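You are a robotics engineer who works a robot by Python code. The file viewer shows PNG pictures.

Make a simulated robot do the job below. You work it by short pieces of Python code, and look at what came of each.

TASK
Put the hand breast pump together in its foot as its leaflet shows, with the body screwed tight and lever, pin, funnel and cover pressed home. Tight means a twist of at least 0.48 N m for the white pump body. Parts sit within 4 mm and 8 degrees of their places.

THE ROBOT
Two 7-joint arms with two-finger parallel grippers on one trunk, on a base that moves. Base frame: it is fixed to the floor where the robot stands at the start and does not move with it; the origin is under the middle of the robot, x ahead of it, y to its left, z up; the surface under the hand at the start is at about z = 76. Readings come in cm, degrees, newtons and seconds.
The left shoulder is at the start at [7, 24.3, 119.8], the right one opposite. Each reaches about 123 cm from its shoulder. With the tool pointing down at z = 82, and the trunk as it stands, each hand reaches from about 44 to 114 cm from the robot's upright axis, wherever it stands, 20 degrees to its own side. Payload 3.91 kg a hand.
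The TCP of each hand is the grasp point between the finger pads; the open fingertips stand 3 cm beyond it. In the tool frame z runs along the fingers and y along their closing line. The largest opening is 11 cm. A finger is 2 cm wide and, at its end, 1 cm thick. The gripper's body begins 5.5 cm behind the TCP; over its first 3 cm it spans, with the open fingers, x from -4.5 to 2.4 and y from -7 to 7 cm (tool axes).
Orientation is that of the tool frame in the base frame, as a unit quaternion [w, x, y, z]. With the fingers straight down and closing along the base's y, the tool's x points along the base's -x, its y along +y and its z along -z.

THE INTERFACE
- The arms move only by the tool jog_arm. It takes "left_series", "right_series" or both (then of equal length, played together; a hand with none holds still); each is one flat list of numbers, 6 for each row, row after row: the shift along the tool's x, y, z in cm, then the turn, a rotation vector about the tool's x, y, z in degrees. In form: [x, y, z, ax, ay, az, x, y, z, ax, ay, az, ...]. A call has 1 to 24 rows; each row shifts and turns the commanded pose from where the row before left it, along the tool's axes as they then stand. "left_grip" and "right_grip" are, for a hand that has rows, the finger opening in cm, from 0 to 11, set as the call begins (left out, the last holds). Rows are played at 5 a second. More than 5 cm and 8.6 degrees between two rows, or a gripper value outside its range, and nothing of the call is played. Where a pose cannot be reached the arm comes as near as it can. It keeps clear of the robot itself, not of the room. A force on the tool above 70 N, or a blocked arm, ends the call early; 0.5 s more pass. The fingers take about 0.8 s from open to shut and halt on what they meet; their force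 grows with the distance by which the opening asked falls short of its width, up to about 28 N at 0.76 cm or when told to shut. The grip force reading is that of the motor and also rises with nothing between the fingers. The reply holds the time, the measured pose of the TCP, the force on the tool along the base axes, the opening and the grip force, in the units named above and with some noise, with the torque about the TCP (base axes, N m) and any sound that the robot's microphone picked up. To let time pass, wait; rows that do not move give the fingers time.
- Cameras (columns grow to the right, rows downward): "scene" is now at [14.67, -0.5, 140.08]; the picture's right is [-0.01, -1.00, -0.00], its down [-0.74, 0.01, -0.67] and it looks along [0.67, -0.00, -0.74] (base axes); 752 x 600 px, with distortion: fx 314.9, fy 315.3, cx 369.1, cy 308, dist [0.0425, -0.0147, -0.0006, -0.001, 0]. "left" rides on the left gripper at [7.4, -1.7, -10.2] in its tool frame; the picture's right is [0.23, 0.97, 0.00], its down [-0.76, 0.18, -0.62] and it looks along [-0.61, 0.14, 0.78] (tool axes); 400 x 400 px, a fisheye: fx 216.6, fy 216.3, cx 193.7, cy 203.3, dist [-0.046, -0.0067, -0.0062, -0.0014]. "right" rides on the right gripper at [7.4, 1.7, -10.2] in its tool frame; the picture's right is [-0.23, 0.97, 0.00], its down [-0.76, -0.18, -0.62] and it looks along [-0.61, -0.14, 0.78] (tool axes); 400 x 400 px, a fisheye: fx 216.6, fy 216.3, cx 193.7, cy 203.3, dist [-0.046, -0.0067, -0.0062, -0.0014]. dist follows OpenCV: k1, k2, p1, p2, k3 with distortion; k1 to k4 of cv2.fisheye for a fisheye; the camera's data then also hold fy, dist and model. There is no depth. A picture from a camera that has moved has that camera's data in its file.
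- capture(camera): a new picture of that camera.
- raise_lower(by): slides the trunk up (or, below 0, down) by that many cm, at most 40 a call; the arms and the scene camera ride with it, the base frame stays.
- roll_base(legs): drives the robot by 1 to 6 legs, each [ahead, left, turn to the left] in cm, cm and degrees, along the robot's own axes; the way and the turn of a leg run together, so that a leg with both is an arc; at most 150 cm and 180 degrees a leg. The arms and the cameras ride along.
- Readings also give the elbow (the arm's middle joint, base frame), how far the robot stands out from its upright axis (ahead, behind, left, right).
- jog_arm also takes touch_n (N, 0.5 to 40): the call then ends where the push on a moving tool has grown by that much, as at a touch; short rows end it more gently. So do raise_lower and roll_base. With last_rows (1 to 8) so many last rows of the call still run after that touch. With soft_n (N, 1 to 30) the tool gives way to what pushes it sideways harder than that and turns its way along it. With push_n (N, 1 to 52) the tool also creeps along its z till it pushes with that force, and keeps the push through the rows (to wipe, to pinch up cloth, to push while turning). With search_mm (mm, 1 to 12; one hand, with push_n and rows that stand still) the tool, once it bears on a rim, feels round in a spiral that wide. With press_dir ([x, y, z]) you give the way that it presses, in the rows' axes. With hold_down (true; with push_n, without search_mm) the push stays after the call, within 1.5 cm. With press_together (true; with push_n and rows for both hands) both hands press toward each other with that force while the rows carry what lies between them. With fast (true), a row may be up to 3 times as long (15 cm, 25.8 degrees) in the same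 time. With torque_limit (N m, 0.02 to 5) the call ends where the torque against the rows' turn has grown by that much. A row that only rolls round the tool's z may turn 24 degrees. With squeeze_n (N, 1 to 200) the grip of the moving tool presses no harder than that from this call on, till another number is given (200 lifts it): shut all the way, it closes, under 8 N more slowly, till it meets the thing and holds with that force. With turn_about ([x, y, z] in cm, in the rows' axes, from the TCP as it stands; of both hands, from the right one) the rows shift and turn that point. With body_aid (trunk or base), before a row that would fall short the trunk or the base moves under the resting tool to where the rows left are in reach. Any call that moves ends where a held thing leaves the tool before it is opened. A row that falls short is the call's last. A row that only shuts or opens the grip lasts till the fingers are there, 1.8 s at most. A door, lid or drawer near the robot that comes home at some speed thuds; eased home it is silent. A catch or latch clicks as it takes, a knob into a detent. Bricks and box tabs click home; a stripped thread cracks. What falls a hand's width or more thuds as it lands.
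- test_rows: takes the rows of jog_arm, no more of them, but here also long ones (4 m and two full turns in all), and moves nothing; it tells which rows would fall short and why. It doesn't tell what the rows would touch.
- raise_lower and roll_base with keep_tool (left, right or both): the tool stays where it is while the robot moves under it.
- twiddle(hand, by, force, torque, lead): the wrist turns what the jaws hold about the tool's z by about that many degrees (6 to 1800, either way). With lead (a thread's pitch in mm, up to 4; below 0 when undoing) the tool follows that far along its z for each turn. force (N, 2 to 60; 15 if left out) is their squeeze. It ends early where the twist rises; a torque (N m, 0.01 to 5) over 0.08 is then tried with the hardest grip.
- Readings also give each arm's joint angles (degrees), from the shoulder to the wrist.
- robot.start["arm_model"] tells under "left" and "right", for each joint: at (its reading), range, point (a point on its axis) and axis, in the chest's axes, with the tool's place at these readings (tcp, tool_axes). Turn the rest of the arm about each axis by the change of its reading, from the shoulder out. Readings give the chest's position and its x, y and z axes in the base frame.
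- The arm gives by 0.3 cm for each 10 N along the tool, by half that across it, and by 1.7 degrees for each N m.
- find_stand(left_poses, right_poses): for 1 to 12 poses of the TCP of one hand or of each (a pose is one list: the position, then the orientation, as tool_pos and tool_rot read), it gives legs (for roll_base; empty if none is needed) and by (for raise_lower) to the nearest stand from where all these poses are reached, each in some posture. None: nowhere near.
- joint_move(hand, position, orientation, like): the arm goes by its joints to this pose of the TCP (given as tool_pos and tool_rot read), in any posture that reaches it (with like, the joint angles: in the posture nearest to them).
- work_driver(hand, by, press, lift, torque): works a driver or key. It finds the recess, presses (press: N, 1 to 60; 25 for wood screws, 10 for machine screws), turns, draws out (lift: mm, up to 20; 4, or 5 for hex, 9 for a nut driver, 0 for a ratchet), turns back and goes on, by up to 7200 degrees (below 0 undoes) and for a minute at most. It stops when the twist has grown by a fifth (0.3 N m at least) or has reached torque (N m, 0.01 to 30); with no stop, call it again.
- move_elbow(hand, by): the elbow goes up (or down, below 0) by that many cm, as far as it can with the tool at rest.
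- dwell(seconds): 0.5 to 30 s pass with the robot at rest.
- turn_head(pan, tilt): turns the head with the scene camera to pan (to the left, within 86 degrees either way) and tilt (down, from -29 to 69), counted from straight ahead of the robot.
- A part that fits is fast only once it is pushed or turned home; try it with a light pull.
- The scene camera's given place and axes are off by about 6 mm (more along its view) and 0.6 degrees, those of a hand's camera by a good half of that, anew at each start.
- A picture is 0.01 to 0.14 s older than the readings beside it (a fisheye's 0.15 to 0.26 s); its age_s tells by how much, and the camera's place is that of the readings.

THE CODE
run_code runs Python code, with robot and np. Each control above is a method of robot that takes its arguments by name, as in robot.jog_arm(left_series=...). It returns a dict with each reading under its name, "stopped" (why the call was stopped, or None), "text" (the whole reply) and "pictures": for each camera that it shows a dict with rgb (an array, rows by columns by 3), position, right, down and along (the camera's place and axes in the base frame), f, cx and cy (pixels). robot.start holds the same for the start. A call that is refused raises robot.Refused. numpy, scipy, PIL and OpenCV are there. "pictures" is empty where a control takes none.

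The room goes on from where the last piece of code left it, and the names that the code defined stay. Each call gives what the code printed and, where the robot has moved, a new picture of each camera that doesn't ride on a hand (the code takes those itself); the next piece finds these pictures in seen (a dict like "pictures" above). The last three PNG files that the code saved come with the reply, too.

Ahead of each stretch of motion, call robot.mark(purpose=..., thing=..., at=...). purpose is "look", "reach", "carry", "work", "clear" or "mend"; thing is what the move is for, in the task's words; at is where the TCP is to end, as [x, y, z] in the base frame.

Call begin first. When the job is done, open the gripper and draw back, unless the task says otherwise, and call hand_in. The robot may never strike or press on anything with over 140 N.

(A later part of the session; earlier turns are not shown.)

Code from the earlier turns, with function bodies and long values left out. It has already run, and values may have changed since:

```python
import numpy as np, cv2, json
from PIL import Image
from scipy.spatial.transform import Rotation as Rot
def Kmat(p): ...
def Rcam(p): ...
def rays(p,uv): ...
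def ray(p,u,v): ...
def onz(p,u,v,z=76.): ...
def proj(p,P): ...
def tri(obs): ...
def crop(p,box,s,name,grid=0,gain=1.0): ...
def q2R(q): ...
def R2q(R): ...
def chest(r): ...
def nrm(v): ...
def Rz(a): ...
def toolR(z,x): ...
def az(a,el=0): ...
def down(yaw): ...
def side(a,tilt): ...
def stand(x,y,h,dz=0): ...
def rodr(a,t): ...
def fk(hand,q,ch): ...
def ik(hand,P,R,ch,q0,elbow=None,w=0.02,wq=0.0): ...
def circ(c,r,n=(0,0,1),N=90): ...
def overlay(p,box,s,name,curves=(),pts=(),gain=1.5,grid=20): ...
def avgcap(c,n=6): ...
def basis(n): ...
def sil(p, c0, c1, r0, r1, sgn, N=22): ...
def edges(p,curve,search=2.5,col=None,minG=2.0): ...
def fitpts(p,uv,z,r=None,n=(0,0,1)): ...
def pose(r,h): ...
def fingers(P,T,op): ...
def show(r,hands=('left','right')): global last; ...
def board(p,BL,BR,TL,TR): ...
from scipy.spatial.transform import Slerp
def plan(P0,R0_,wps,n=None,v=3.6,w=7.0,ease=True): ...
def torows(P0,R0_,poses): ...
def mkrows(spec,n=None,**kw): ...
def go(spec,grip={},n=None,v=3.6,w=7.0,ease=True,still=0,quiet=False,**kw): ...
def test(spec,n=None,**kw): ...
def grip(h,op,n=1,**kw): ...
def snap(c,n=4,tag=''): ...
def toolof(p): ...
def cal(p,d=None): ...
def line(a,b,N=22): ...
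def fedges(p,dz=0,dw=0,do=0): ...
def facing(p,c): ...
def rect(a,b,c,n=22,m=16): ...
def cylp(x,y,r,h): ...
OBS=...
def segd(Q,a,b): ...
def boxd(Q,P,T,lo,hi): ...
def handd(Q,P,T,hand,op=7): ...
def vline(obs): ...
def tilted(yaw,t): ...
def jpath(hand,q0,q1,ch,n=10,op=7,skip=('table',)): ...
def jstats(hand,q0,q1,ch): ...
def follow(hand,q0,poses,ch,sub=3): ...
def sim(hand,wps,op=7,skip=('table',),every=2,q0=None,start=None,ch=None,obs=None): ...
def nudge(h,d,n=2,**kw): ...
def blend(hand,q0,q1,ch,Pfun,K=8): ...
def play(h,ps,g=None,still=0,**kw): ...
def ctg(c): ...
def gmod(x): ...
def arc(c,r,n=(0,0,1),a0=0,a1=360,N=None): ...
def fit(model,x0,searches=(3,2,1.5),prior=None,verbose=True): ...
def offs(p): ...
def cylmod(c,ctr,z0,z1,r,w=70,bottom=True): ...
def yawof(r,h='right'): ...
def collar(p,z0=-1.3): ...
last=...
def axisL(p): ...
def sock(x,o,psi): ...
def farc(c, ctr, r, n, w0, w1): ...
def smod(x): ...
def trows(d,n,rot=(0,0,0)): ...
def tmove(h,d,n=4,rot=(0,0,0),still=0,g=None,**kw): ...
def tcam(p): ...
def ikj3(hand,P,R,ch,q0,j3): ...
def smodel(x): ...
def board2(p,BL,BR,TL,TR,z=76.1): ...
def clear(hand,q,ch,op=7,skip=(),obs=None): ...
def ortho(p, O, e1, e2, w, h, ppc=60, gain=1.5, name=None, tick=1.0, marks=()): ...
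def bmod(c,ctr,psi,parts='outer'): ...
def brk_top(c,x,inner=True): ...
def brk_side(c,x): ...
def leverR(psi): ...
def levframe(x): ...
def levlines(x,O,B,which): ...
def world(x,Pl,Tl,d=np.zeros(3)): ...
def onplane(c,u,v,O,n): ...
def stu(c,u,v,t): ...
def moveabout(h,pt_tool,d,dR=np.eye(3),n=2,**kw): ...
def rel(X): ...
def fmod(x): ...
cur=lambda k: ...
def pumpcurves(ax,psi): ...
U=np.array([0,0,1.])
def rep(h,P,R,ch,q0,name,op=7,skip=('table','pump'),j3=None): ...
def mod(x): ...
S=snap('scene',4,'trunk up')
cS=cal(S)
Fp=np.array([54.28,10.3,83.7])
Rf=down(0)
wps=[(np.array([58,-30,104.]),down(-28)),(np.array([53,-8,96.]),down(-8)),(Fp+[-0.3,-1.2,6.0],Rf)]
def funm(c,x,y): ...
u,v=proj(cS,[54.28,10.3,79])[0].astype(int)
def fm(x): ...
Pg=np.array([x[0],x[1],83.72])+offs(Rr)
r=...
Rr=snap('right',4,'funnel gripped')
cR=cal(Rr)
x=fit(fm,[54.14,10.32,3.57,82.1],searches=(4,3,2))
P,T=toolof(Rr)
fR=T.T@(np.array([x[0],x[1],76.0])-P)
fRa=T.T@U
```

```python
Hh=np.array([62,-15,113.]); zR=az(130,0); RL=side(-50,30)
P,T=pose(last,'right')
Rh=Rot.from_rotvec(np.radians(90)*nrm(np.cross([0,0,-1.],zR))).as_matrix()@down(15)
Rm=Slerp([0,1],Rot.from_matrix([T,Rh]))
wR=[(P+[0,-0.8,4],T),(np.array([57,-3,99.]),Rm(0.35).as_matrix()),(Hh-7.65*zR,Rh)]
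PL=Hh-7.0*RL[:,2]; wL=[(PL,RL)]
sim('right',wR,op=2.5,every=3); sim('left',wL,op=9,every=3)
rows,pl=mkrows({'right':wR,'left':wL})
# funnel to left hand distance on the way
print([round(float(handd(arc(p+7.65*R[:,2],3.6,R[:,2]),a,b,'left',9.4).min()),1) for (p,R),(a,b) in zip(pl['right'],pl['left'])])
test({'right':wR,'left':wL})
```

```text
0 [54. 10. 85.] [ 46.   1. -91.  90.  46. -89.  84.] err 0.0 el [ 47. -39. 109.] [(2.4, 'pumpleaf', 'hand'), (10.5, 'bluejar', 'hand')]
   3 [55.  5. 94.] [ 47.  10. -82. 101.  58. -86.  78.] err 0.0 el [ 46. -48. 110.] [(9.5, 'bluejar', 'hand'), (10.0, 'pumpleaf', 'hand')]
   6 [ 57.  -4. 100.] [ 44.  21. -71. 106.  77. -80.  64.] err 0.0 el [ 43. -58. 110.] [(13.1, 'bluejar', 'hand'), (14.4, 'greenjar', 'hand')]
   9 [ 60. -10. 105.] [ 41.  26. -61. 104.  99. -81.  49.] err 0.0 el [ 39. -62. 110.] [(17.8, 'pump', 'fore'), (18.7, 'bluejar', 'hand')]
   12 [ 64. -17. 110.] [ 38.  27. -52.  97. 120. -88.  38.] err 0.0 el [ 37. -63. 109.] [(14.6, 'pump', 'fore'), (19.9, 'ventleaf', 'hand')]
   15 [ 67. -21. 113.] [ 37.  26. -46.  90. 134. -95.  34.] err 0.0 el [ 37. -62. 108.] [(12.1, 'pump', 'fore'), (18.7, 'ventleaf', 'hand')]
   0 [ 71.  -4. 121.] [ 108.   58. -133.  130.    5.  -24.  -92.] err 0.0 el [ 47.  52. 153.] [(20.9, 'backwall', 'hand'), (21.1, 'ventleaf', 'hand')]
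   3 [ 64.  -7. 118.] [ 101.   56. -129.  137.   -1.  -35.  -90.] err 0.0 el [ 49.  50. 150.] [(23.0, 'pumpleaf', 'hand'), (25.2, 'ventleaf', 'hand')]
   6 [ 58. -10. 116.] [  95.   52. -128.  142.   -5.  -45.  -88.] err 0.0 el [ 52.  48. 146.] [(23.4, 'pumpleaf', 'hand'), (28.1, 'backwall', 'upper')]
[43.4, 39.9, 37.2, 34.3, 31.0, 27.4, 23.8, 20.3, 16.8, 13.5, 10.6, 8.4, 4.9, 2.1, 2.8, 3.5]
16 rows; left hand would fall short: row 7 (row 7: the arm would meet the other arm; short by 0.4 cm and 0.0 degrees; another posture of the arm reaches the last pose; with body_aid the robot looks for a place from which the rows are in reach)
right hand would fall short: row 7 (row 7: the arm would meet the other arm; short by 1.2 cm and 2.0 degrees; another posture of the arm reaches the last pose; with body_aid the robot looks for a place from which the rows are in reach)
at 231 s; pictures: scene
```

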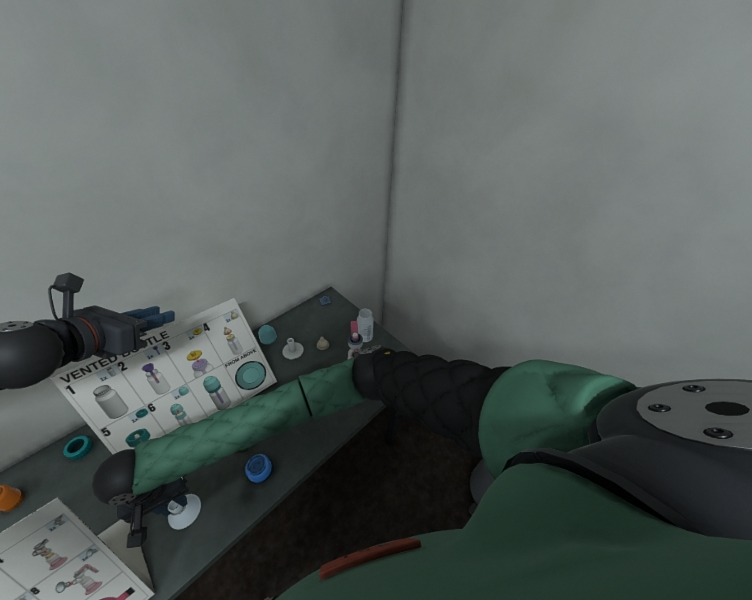

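```python
P,T=pose(last,'right')
Hh=np.array([62,-17,111.]); PL=Hh-7.0*RL[:,2]
wR=[(P+[0,-0.8,4],T),(np.array([55.5,-7,94.5]),Rm(0.25).as_matrix()),(np.array([62.5,-20.5,103.]),Rm(0.7).as_matrix()),(Hh-7.65*zR,Rh)]
psR=plan(P,T,wR); n=len(psR); P1,T1=pose(last,'left')
nl=9; psL=[(P1,T1)]*(n+2-nl)+plan(P1,T1,[(PL,RL)],n=nl); psR=psR+[psR[-1]]*2
print(n,[round(float(handd(arc(p+7.65*R[:,2],3.6,R[:,2]),a,b,'left',9.4).min()),1) for (p,R),(a,b) in zip(psR,psL)])
Q=np.vstack(list(v for k,v in OBS.items() if k not in('table',)))
print([round(float(np.linalg.norm(arc(p+7.65*R[:,2],3.6,R[:,2])[::4,None]-Q[None],axis=2).min()),1) for p,R in psR])
sim('right',wR,op=2.5,every=3)
rowsR=torows(P,T,psR); rowsL=torows(P1,T1,psL)
print(robot.test_rows(left_series=rowsL,right_series=rowsR)['text'])
```

```text
18 [43.5, 40.6, 39.0, 37.5, 35.9, 34.2, 32.5, 30.5, 28.6, 26.7, 24.8, 21.8, 17.7, 13.4, 9.1, 5.0, 2.9, 2.8, 3.2, 3.5]
[6.4, 8.2, 7.3, 4.6, 2.0, 2.5, 3.8, 4.9, 6.4, 8.5, 10.8, 13.1, 15.3, 17.6, 20.1, 22.8, 25.5, 26.6, 26.6, 26.6]
   0 [54. 10. 85.] [ 46.   1. -91.  90.  46. -89.  84.] err 0.0 el [ 47. -39. 109.] [(2.4, 'pumpleaf', 'hand'), (10.6, 'bluejar', 'hand')]
   3 [54.  4. 91.] [ 47.  10. -85. 101.  54. -87.  80.] err 0.0 el [ 46. -48. 109.] [(7.1, 'bluejar', 'hand'), (10.0, 'pumpleaf', 'hand')]
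   6 [55. -7. 94.] [ 45.  23. -78. 108.  67. -81.  69.] err 0.0 el [ 42. -60. 111.] [(8.2, 'bluejar', 'hand'), (11.3, 'greenjar', 'hand')]
   9 [ 58. -15.  98.] [ 42.  32. -68. 106.  89. -77.  50.] err 0.0 el [ 38. -67. 112.] [(13.2, 'bluejar', 'hand'), (15.4, 'greenjar', 'hand')]
   12 [ 62. -20. 103.] [ 40.  33. -60.  99. 111. -83.  35.] err 0.0 el [ 36. -68. 112.] [(10.0, 'pump', 'hand'), (17.5, 'spider', 'hand')]
   15 [ 65. -23. 108.] [ 39.  31. -53.  91. 129. -91.  30.] err 0.0 el [ 36. -66. 110.] [(9.8, 'pump', 'hand'), (19.5, 'ventleaf', 'hand')]
   17 [ 67. -23. 111.] [ 39.  29. -51.  88. 137. -94.  29.] err 0.0 el [ 37. -65. 110.] [(10.8, 'pump', 'hand'), (18.9, 'ventleaf', 'hand')]
every row is in reach
at 231 s; pictures: scene
```

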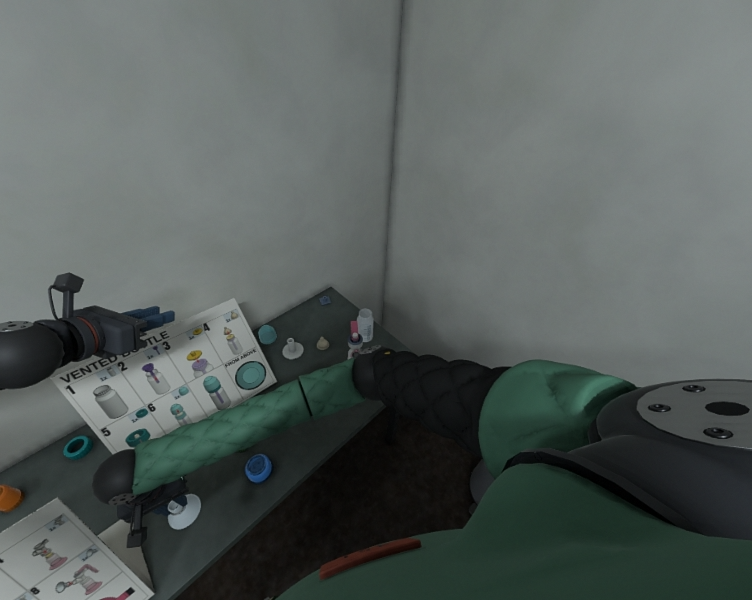

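```python
wR=[(P+[0,-0.8,4.5],T),(np.array([55.5,-7,97.]),Rm(0.25).as_matrix()),(np.array([62.5,-20.5,104.]),Rm(0.7).as_matrix()),(Hh-7.65*zR,Rh)]
psR=plan(P,T,wR); n=len(psR)
psL=[(P1,T1)]*(n+2-nl)+plan(P1,T1,[(PL,RL)],n=nl); psR=psR+[psR[-1]]*2
print([round(float(np.linalg.norm(arc(p+7.65*R[:,2],3.6,R[:,2])[::4,None]-Q[None],axis=2).min()),1) for p,R in psR][:8])
rowsR=torows(P,T,psR)+[0.]*18; rowsL=torows(P1,T1,psL)+[0.]*18
t=robot.test_rows(left_series=rowsL,right_series=rowsR)['text']; print(t,len(rowsR)//6)
if t.startswith('every row'):
    robot.mark(purpose='carry',thing='funnel',at=[float(k) for k in Hh-7.65*zR])
    r=robot.jog_arm(left_series=rowsL,right_series=rowsR,left_grip=9.2); show(r)
    Rr=snap('right',4,'handover'); L=snap('left',4,'handover')
    Image.fromarray(np.hstack([crop(L,(0,0,400,400),2,None,gain=1.3,grid=50),crop(Rr,(0,0,400,400),2,None,gain=1.3,grid=50)])).save('h.png')
```

```text
[6.3, 8.3, 7.7, 5.5, 3.8, 4.5, 5.9, 7.0]
every row is in reach 23
t 235.8 stopped: None
left [58.17, -12.37, 114.54] [0.211, 0.785, -0.364, 0.454] F [0.0, -0.6, 0.3] M [-0.06, -0.01, 0.0] op 9.17 gf 0.0 q [89.5, 51.6, -123.9, 141.5, -6.2, -47.1, -89.4] el [52.24, 46.15, 143.33]
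right [66.74, -23.09, 110.68] [-0.377, -0.089, 0.701, 0.598] F [0.4, 0.3, -0.7] M [-0.02, 0.0, -0.01] op 2.51 gf 21.3 q [37.7, 28.9, -50.0, 90.5, 136.0, -92.8, 30.5] el [36.55, -65.36, 108.38]
  > left_mean force: [0.04, -0.12, -0.12]
  > right_mean force: [0.02, 0.21, -0.15]
  > left joints allow a turn about the tool's z of: [110.0, -360.0]
  > right joints allow a turn about the tool's z of: [160.0, -210.0]
at 236 s; pictures: scene, h.png
```

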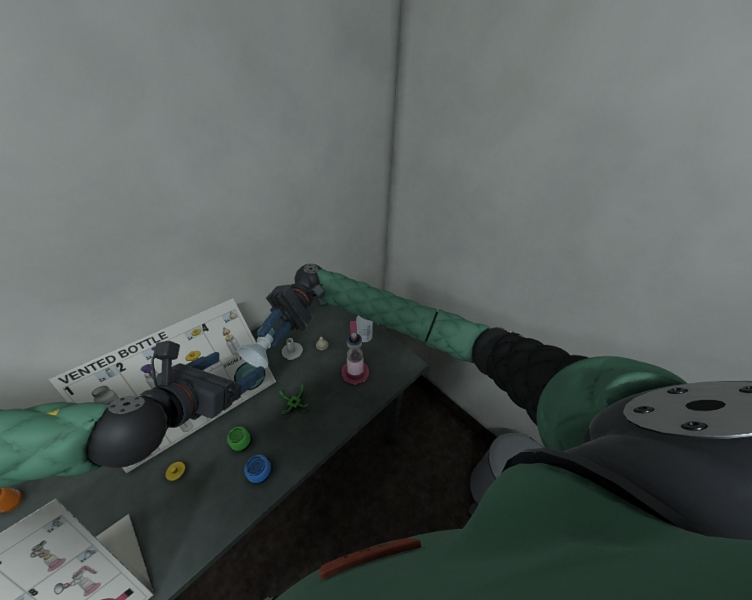

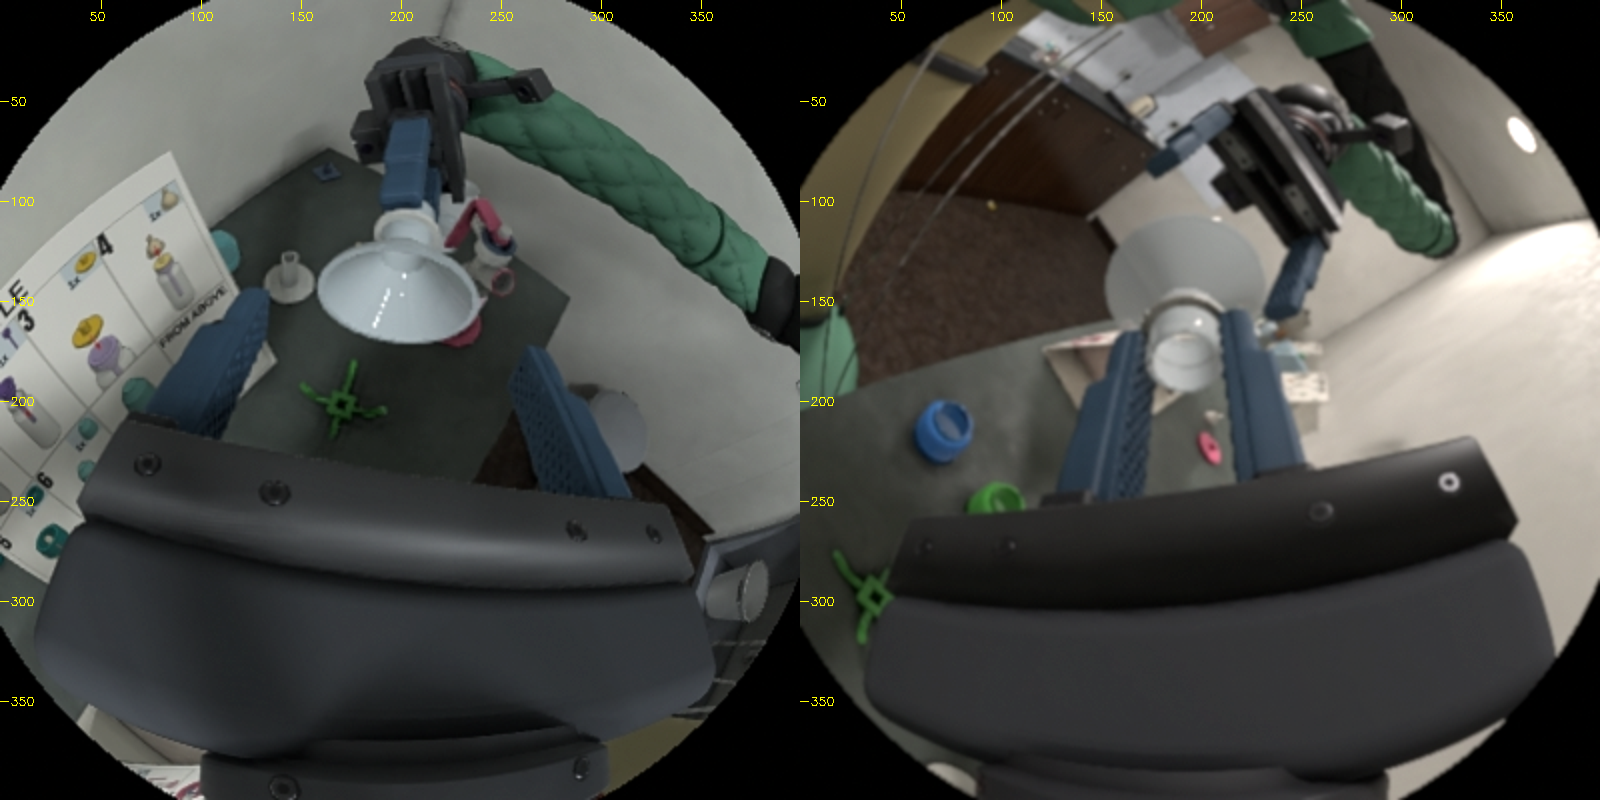

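```python
tL=tcam(L); PLt,TLt=toolof(L); PRt,TRt=toolof(Rr)
c0=TLt.T@(PRt+TRt@np.array([0.01,0.03,7.6])-PLt); a0=TLt.T@(-TRt[:,2]); print('predicted',c0.round(2),a0.round(3))
def axv(e,s): return np.array([np.sin(np.radians(e))*np.cos(np.radians(s)),np.sin(np.radians(s)),np.cos(np.radians(e))*np.cos(np.radians(s))])
def rm(x):
    a=axv(x[3],x[4]); return [(tL,farc(tL,x[:3],3.57,a,60,300)),(tL,farc(tL,x[:3],3.57,a,-60,60))]
x=fit(lambda x:rm(x)[:1],[*c0,30,0],searches=(5,3,2,1.5),prior=lambda x:[(x[3]-30)*1,(x[4]-0)*1])
a=axv(x[3],x[4]); cf=x[:3]
overlay(tL,(145,90,255,185),9,'h.png',[arc(cf,3.57,a),arc(cf+4.4*a,1.65,a)],gain=1.2)
d=cf-np.array([0,0,1.2]); print('move',d.round(2))
print(robot.test_rows(left_series=trows(d,5))['text'])
```

```text
predicted [-0.26  0.25  7.11] [0.498 0.009 0.867]
fit [-0.33  0.17  7.02 30.1   0.28] rms 0.25 n [47]
move [-0.33  0.17  5.82]
every row is in reach
at 236 s; pictures: scene, h.png
```

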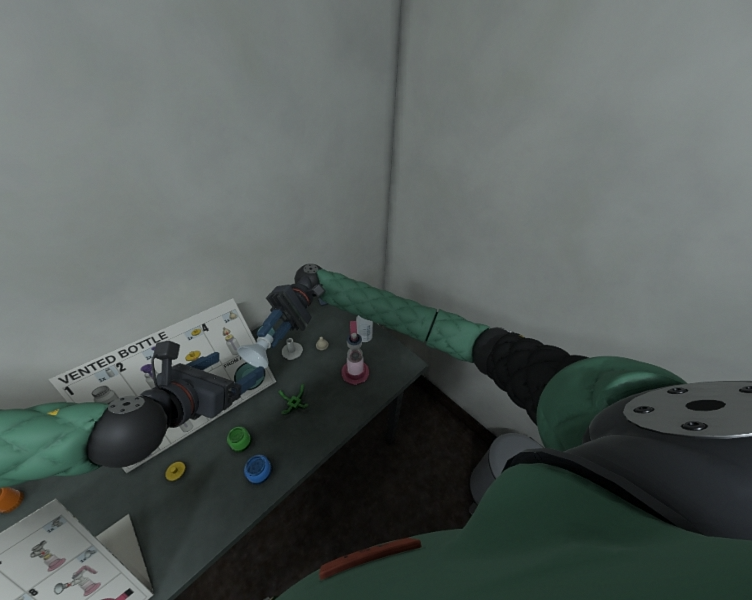

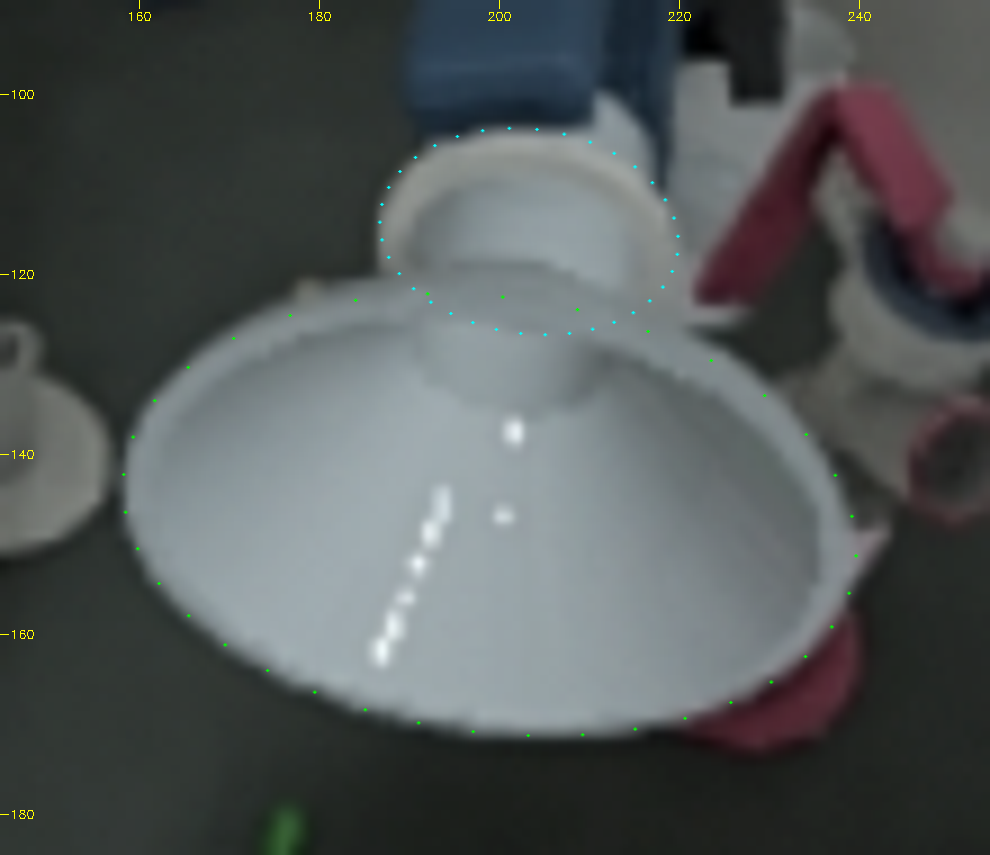

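```python
P,T=pose(last,'left')
robot.mark(purpose='reach',thing='funnel',at=[float(k) for k in P+T@d])
r=go({'left':[(P+T@d,T)]},n=4,still=4)
L=snap('left',4,'round rim'); tL=tcam(L)
x=fit(lambda x:rm(x)[:1],[0,0,1.2,30,0],searches=(5,3,2,1.5),prior=lambda x:[(x[3]-30)*1,(x[4]-0)*1])
a=axv(x[3],x[4]); cf=x[:3]
overlay(tL,(115,100,285,230),6,'h.png',[arc(cf,3.57,a),arc(cf+4.4*a,1.65,a)],gain=1.2)
```

```text
t 237.5 stopped: None
left [61.17, -16.35, 111.24] [0.211, 0.785, -0.364, 0.454] F [0.1, 0.1, 0.0] M [-0.01, -0.02, 0.01] op 9.17 gf 0.0 q [86.0, 45.6, -121.8, 135.4, -6.9, -47.3, -87.7] el [55.46, 42.04, 141.31]
  > left_mean force: [0.18, -0.09, -0.09]
  > right_mean force: [0.09, 0.39, 0.06]
  > left joints allow a turn about the tool's z of: [110.0, -360.0]
fit [-0.04 -0.14  1.13 30.11  0.55] rms 0.17 n [48]
at 238 s; pictures: scene, h.png
```

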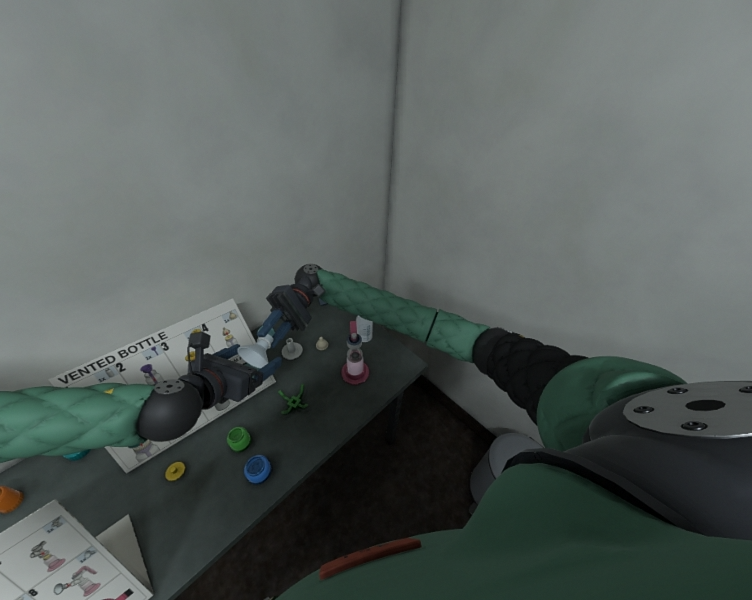

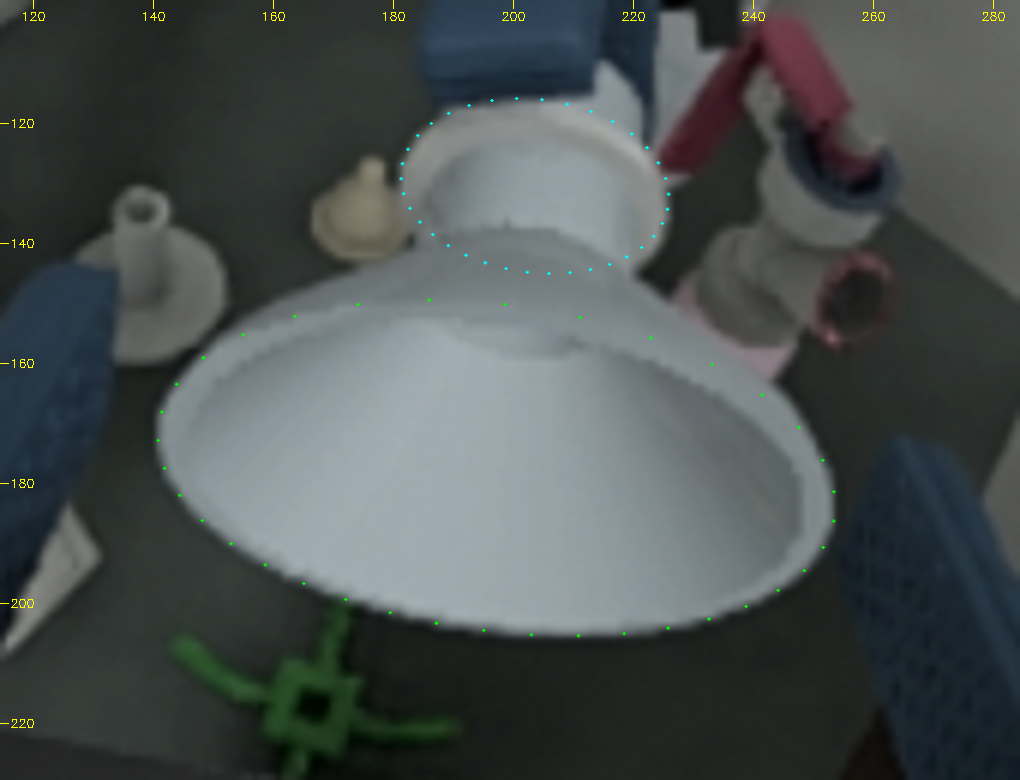

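```python
r=tmove('left',[-0.04,-0.12,0],n=1,still=5,g=0,squeeze_n=200); show(r,('right',))
L=snap('left',4,'rim gripped'); tL=tcam(L)
x=fit(lambda x:rm(x)[:1],[0,0,1.13,30,0],searches=(4,3,2,1.5),prior=lambda x:[(x[3]-30)*1,(x[4]-0)*1])
a=axv(x[3],x[4]); cf=x[:3]
overlay(tL,(115,100,285,230),6,'h.png',[arc(cf,3.57,a),arc(cf+4.4*a,1.65,a)],gain=1.2)
```

```text
t 238.8 stopped: None
left [61.17, -16.4, 111.23] [0.214, 0.785, -0.365, 0.453] F [-1.6, -0.4, 1.3] M [-0.02, -0.07, -0.02] op 7.06 gf 27.9 q [86.0, 45.8, -121.7, 135.3, -7.0, -46.9, -87.6] el [55.36, 42.16, 141.03]
  > left_mean force: [-0.75, -0.09, 0.35]
  > right_mean force: [0.64, 0.31, -0.4]
  > left joints allow a turn about the tool's z of: [110.0, -360.0]
t 238.8 stopped: None
right [66.75, -23.13, 110.63] [-0.377, -0.089, 0.701, 0.599] F [1.0, 0.3, -1.1] M [-0.06, 0.08, -0.07] op 2.51 gf 21.1 q [37.6, 29.0, -50.0, 90.6, 136.0, -92.7, 30.6] el [36.55, -65.36, 108.38]
  > left_mean force: [-0.75, -0.09, 0.35]
  > right_mean force: [0.64, 0.31, -0.4]
  > left joints allow a turn about the tool's z of: [110.0, -360.0]
fit [ 0.   -0.02  1.16 30.04  0.3 ] rms 0.25 n [48]
at 239 s; pictures: scene, h.png
```

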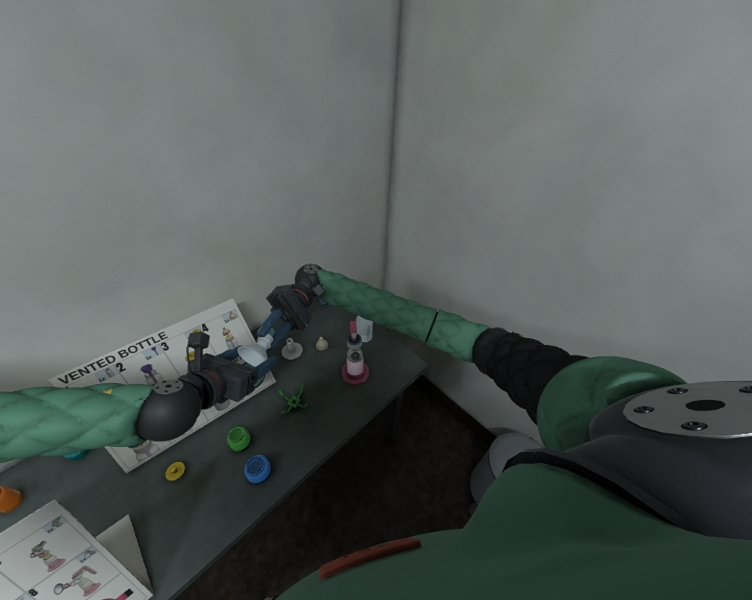

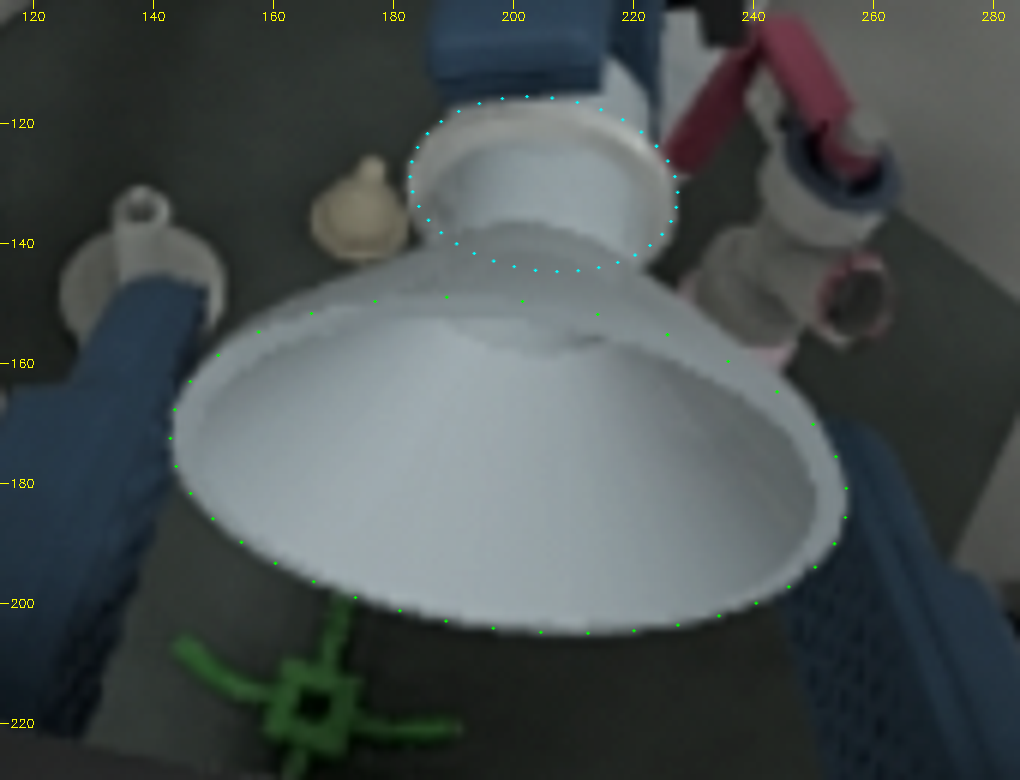

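```python
A3=np.array([67.66,-44.06,0]); PSI=155.
sock=A3+90.74*U+4.08*az(PSI); nS=az(PSI,35)
OBS['pump']=np.vstack([arc(A3+z*U,r_)[::6] for z,r_ in ((76,4.6),(79,3.1),(82,2.6),(86,2.4),(89,1.4),(91.5,2.2),(93.4,2.2),(95.8,0.8))]+[arc(sock,1.65,nS)[::6],line(A3+94.8*U,A3+94.8*U-6.3*az(PSI),6),line(A3+94.8*U-6.3*az(PSI),A3+84*U-7.5*az(PSI),8)])
P,T=pose(last,'right'); Rs=side(65,15); Ps=A3+86.0*U-1.2*Rs[:,2]
Rm=Slerp([0,1],Rot.from_matrix([T,Rs]))
wR=[(P-4*T[:,2],T),(np.array([65,-42,109.]),Rm(0.4).as_matrix()),(np.array([61,-55,98.]),Rm(0.85).as_matrix()),(Ps-7.5*Rs[:,2],Rs)]
sim('right',wR,op=6.4,every=2)
psR=[(P,T)]*2+plan(P,T,wR,v=4.0,w=7.6); n=len(psR)
P1,T1=pose(last,'left'); Ri=side(PSI-180,65)
tipL=cf+6.05*a; PLi=sock+6*nS-Ri@tipL
nl=12; psL=[(P1,T1)]*(n-nl)+plan(P1,T1,[(PLi,Ri)],n=nl)
sim('left',[(PLi,Ri)],op=7,every=3)
print(n,[round(float(handd(np.vstack([arc(a_+b_@cf,3.6,b_@a),arc(a_+b_@tipL,1.3,b_@a)]),p,R,'right',6.4).min()),1) for (p,R),(a_,b_) in zip(psR,psL)])
rowsR=torows(P,T,psR); rowsL=torows(P1,T1,psL)
print(np.abs(np.array(rowsR).reshape(-1,6)).max(0).round(1))
print(robot.test_rows(left_series=rowsL,right_series=rowsR)['text'])
```

```text
0 [ 68. -24. 111.] [ 38.  29. -50.  87. 137. -95.  29.] err 0.0 el [ 37. -65. 109.] [(10.1, 'pump', 'fore'), (18.6, 'clearbottle', 'hand')]
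   2 [ 69. -30. 111.] [ 37.  33. -48.  87. 140. -93.  33.] err 0.0 el [ 35. -68. 110.] [(9.6, 'pump', 'hand'), (15.4, 'clearbottle', 'hand')]
   4 [ 67. -35. 110.] [ 33.  40. -46.  91. 144. -87.  40.] err 0.0 el [ 30. -73. 111.] [(5.6, 'pump', 'hand'), (13.7, 'clearbottle', 'hand')]
   6 [ 65. -41. 109.] [ 28.  47. -44.  94. 147. -79.  46.] err 0.0 el [ 24. -78. 113.] [(6.0, 'pump', 'hand'), (14.3, 'clearbottle', 'hand')]
   8 [ 64. -45. 108.] [ 24.  53. -42.  97. 150. -72.  51.] err 0.0 el [ 20. -81. 116.] [(9.3, 'pump', 'hand'), (15.9, 'clearbottle', 'hand')]
   10 [ 62. -51. 105.] [ 19.  59. -41.  97. 153. -66.  54.] err 0.0 el [ 15. -84. 118.] [(9.8, 'pump', 'hand'), (14.7, 'clearbottle', 'hand')]
   12 [ 61. -54. 101.] [ 15.  62. -42.  97. 155. -58.  58.] err 0.0 el [ 12. -86. 120.] [(8.8, 'pump', 'hand'), (13.3, 'clearbottle', 'hand')]
   14 [ 61. -55.  96.] [ 13.  62. -44.  96. 154. -50.  63.] err 0.0 el [ 12. -86. 120.] [(7.5, 'pump', 'hand'), (11.3, 'clearbottle', 'hand')]
   16 [ 64. -52.  90.] [ 15.  58. -48.  92. 150. -42.  68.] err 0.0 el [ 14. -83. 117.] [(4.8, 'pump', 'hand'), (8.2, 'clearbottle', 'hand')]
   17 [ 64. -52.  88.] [ 16.  57. -49.  91. 150. -41.  69.] err 0.0 el [ 14. -83. 116.] [(4.1, 'pump', 'hand'), (8.0, 'clearbottle', 'hand')]
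   0 [ 61. -18. 111.] [  86.   43. -122.  134.   -4.  -49.  -87.] err 0.0 el [ 57.  40. 141.] [(23.5, 'pumpleaf', 'fore'), (24.2, 'backwall', 'upper')]
   3 [ 58. -26. 106.] [  84.   27. -119.  128.   15.  -63.  -84.] err 0.0 el [ 64.  27. 138.] [(17.8, 'pump', 'hand'), (21.0, 'backwall', 'upper')]
   6 [ 56. -34. 101.] [  80.   14. -116.  119.   34.  -72.  -81.] err 0.0 el [ 65.  14. 135.] [(11.9, 'pump', 'hand'), (18.4, 'spider', 'hand')]
   8 [ 55. -38.  99.] [  78.    8. -114.  113.   42.  -74.  -81.] err 0.0 el [ 65.   9. 133.] [(10.1, 'pump', 'hand'), (18.2, 'spider', 'hand')]
18 [1.9, 1.9, 1.9, 4.0, 6.2, 8.5, 10.5, 11.7, 12.9, 13.8, 14.9, 15.8, 16.1, 15.4, 13.6, 10.9, 8.5, 8.1]
[3.4 1.8 3.1 3.8 3.8 5.1]
every row is in reach
at 239 s; pictures: scene
```

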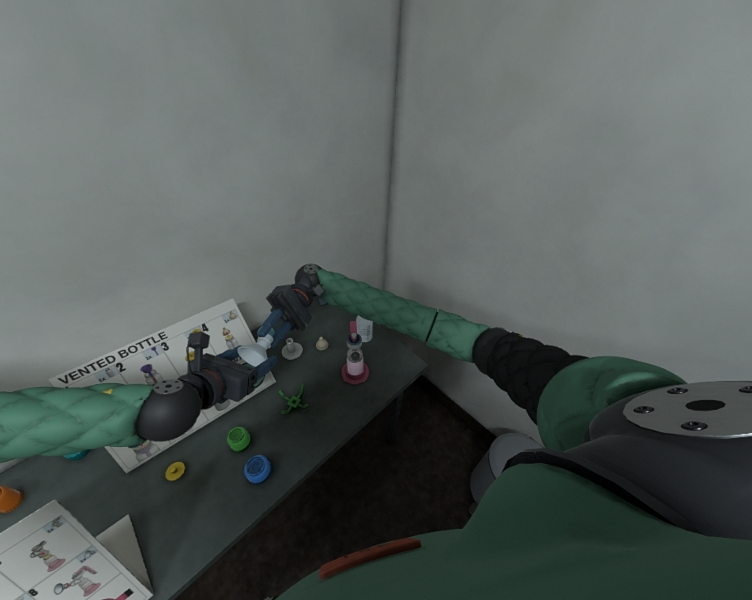

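```python
robot.mark(purpose='carry',thing='funnel',at=[float(k) for k in PLi])
r=robot.jog_arm(left_series=rowsL+[0.]*24,right_series=rowsR+[0.]*24,right_grip=6.4,squeeze_n=200); show(r)
Rr=snap('right',4,'before collar'); L=snap('left',4,'funnel 6cm'); cR=cal(Rr); cL=cal(L)
print(offs(Rr).round(2),offs(L).round(2))
Image.fromarray(np.hstack([overlay(cL,(50,30,350,330),3,None,pumpcurves(A3,PSI),gain=1.3,grid=50),overlay(cR,(50,0,350,300),3,None,pumpcurves(A3,PSI),gain=1.3,grid=50)])).save('h.png')
```

```text
t 244.8 stopped: None
left [54.38, -37.81, 98.73] [0.044, 0.953, -0.211, 0.211] F [-0.6, 0.1, 0.2] M [-0.01, 0.02, 0.01] op 7.06 gf 28.3 q [78.7, 8.7, -114.8, 114.4, 41.5, -74.6, -79.4] el [64.93, 9.05, 133.77]
right [64.27, -51.57, 88.33] [-0.33, 0.666, 0.426, 0.515] F [-0.3, 0.0, 0.2] M [0.0, -0.02, 0.02] op 6.37 gf 0.0 q [9.1, 53.1, -37.8, 93.3, 138.2, -43.3, 77.3] el [11.28, -81.11, 112.47]
  > left_mean force: [0.1, 0.09, -0.42]
  > right_mean force: [-0.08, -0.13, 0.07]
  > left joints allow a turn about the tool's z of: [130.0, -270.0]
  > right joints allow a turn about the tool's z of: [110.0, -260.0]
[-0.01 -0.   -0.11] [-0.19 -0.01  0.13]
at 245 s; pictures: scene, h.png
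```

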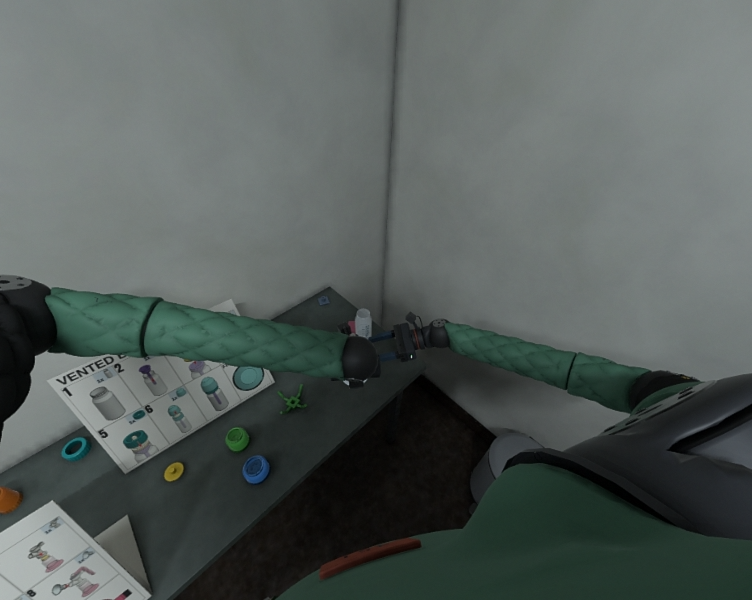

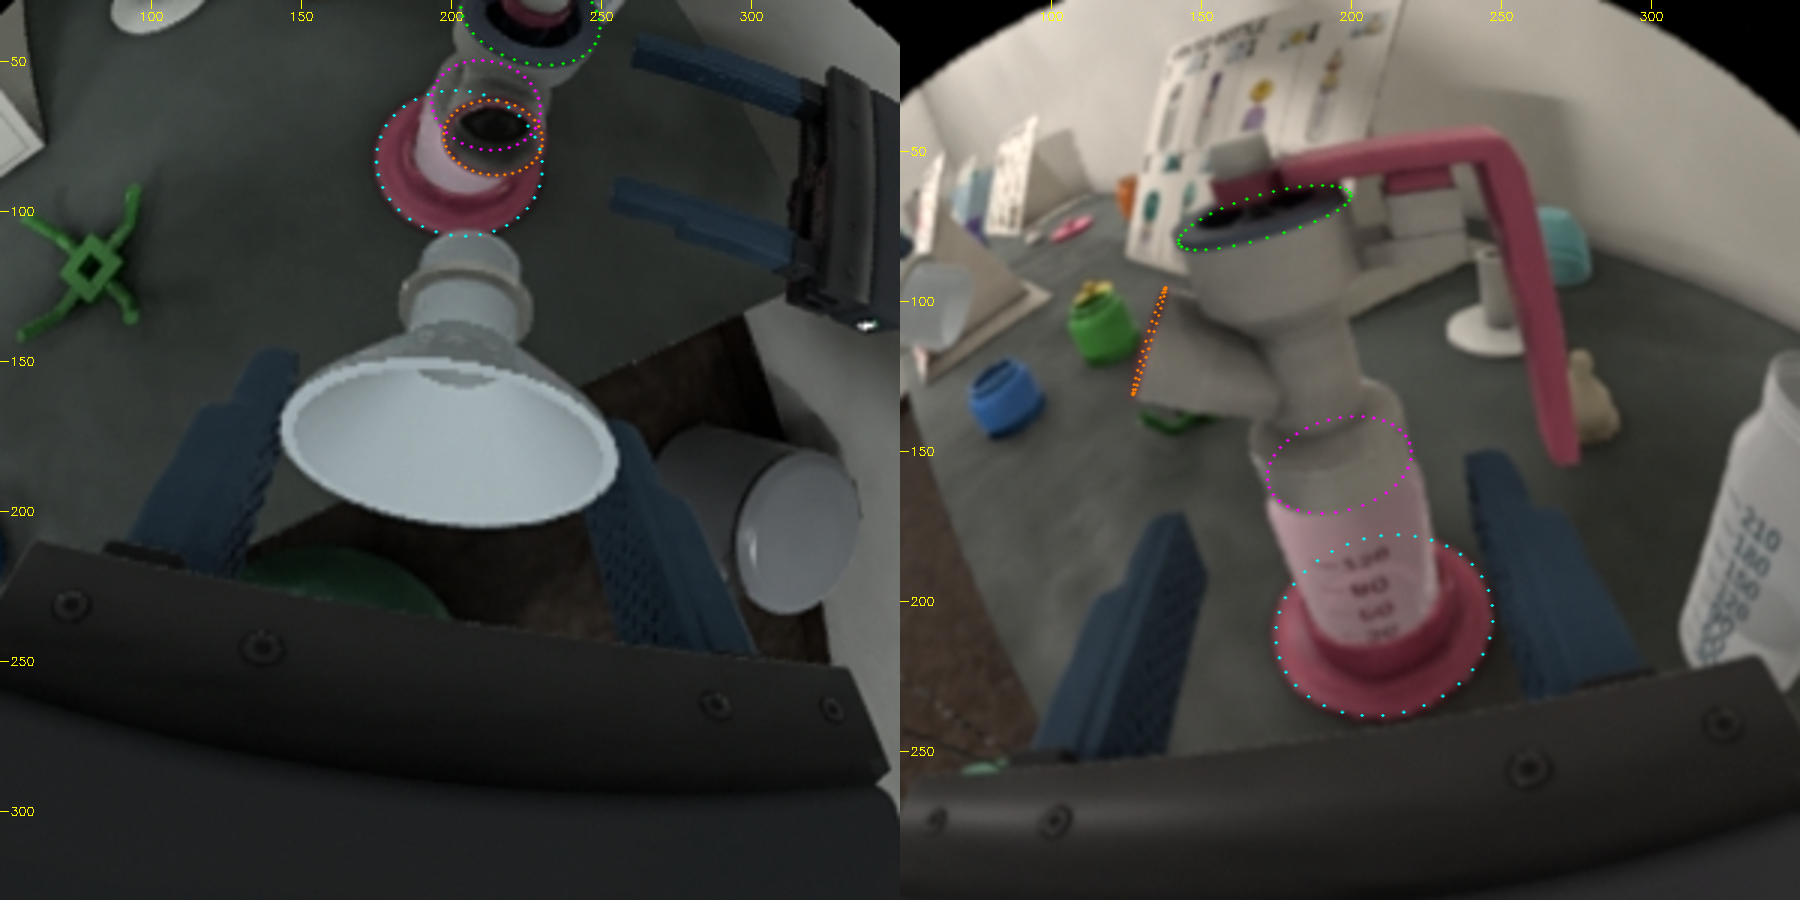

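```python
def cm(x):
    o=np.array([x[0],x[1],0.]); return [(cR,sil(cR,o+80*U,o+84*U,2.58,2.58,s)) for s in (-1,1)]+[(cR,sil(cR,o+91.6*U,o+93*U,2.2,2.2,-1)),(cR,farc(cR,o+76.1*U,4.59,U,-100,100)),(cL,farc(cL,o+76.2*U,4.59,U,-80,80)),(cL,farc(cL,o+93.45*U,2.22,U,-60,60))]
x=fit(cm,[67.66,-44.06],searches=(3,2,1.5))
tL=tcam(L)
xf=fit(lambda x:[(tL,farc(tL,x[:3],3.57,axv(x[3],x[4]),75,285)),(tL,farc(tL,x[:3]+4.35*axv(x[3],x[4]),1.65,axv(x[3],x[4]),-100,100))],[0,0,1.16,30,0],searches=(3,2,1.5))
A3=np.array([x[0],x[1],0]); Ps=A3+86.0*U-1.2*Rs[:,2]+offs(Rr)
sock=A3+90.74*U+4.08*az(PSI)
a=axv(xf[3],xf[4]); cf=xf[:3]; tipL=cf+6.05*a
P1,T1=pose(last,'left'); PLi=sock+1.5*nS-T1@tipL+offs(L)
print(Ps,PLi,(T1@a).round(3),(-nS).round(3))
robot.mark(purpose='reach',thing='white pump body',at=[float(k) for k in Ps])
r=go({'right':[(Ps,Rs)],'left':[(PLi,T1)]},n=6,still=3,touch_n=5)
Rr=snap('right',4,'round collar'); L=snap('left',4,'funnel 1.5cm'); cR=cal(Rr); cL=cal(L)
print(offs(Rr).round(2),offs(L).round(2))
Image.fromarray(np.hstack([overlay(cL,(100,50,300,250),4,None,pumpcurves(A3,PSI),gain=1.3,grid=50),overlay(cR,(0,0,300,266),3,None,pumpcurves(A3,PSI),gain=1.3,grid=50).repeat(1,0)[np.minimum(np.arange(800),797)]])).save('h.png')
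```

```text
fit [ 67.6  -44.04] rms 0.51 n [22, 22, 17, 40, 26, 23]
fit [ 0.01 -0.01  1.14 29.94  0.17] rms 0.24 n [42, 28]
[ 67.10766695 -45.09421505  86.20419262] [ 57.66693147 -39.54085174  96.2511068 ] [ 0.742 -0.344 -0.576] [ 0.742 -0.346 -0.574]
t 248.5 stopped: None
right [67.14, -45.12, 86.17] [-0.329, 0.669, 0.427, 0.512] F [0.6, 0.2, 0.0] M [-0.03, -0.02, -0.01] op 6.37 gf 0.0 q [13.2, 47.5, -42.1, 91.4, 132.8, -39.9, 80.7] el [14.85, -77.65, 109.04]
left [57.89, -39.56, 96.23] [0.044, 0.953, -0.211, 0.211] F [0.0, 0.6, -0.6] M [-0.04, 0.02, -0.02] op 7.06 gf 27.8 q [77.7, 7.7, -115.0, 108.5, 41.8, -71.2, -82.4] el [64.96, 8.0, 132.81]
  > left_mean force: [-0.2, 0.04, 0.25]
  > right_mean force: [0.3, 0.0, 0.05]
  > left joints allow a turn about the tool's z of: [120.0, -270.0]
  > right joints allow a turn about the tool's z of: [110.0, -260.0]
[-0.   -0.09 -0.06] [-0.09 -0.09  0.07]
at 249 s; pictures: scene, h.png
```

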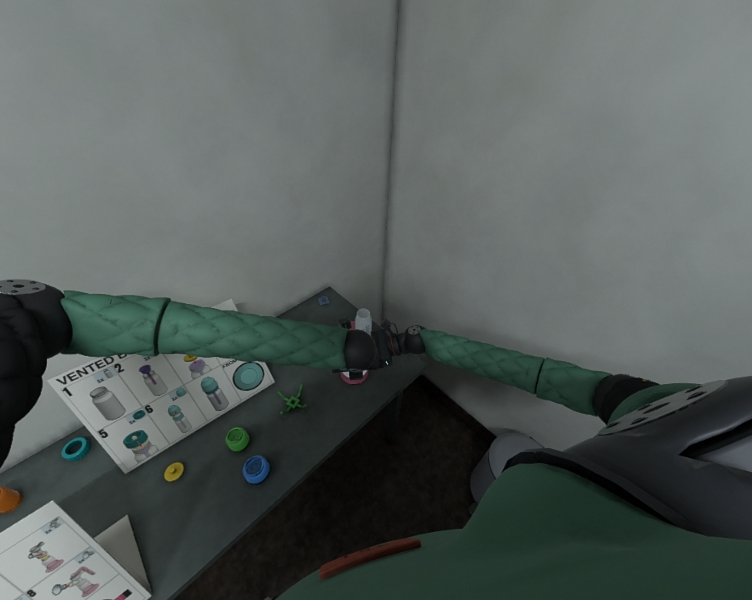

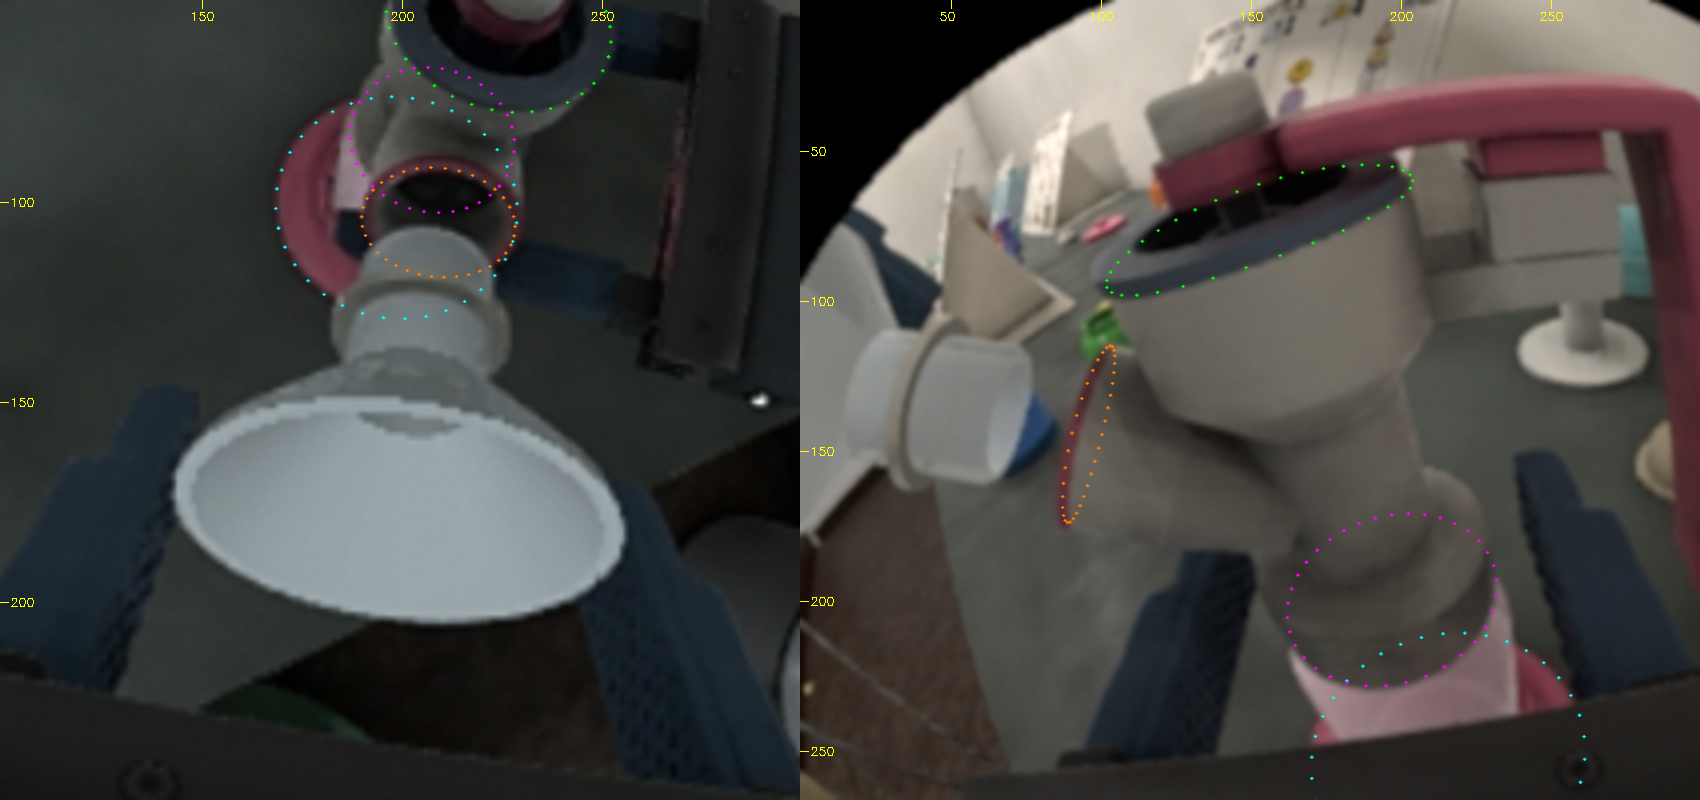

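```python
tR=tcam(Rr); PRt,TRt=toolof(Rr); uT=TRt.T@U
c0=TRt.T@(A3+84.88*U-PRt); print(c0.round(2))
e1=np.cross([0,1,0],uT)
def cm2(x):
    c=c0+x[0]*np.array([0,1,0])+x[1]*e1
    return [(tR,farc(tR,c,2.34,uT,-70,70))]+[(tR,sil(tR,c-3*uT,c-0.8*uT,2.58,2.58,s)) for s in (-1,1)]
x=fit(cm2,[0,0]); c=c0+x[0]*np.array([0,1,0])+x[1]*e1+1.1*uT; print('collar centre in tool',c.round(2))
r=tmove('right',[0,float(c[1]),0],n=1,still=6,g=0,squeeze_n=200)
Rr=snap('right',6,'collar held'); L=snap('left',6,'funnel 1.5cm b'); cR=cal(Rr); cL=cal(L)
Image.fromarray(np.hstack([crop(L,(165,70,255,160),9,None,gain=1.8,grid=10),crop(Rr,(15,95,135,185),9,None,gain=1.5,grid=10)])).save('h.png')
```

```text
[-1.02  0.01  1.4 ]
fit [-0.06  0.09] rms 0.39 n [28, 22, 22]
collar centre in tool [ 0.02 -0.05  1.03]
t 250.3 stopped: None
right [67.13, -45.07, 86.21] [-0.327, 0.668, 0.429, 0.513] F [-1.1, 0.4, 2.5] M [0.08, -0.06, 0.0] op 4.61 gf 28.2 q [13.2, 47.5, -42.1, 91.5, 132.5, -39.7, 80.6] el [14.85, -77.65, 109.04]
  > left_mean force: [0.02, 0.0, -0.1]
  > right_mean force: [0.09, 0.6, 2.54]
  > right joints allow a turn about the tool's z of: [110.0, -260.0]
at 250 s; pictures: scene, h.png
```

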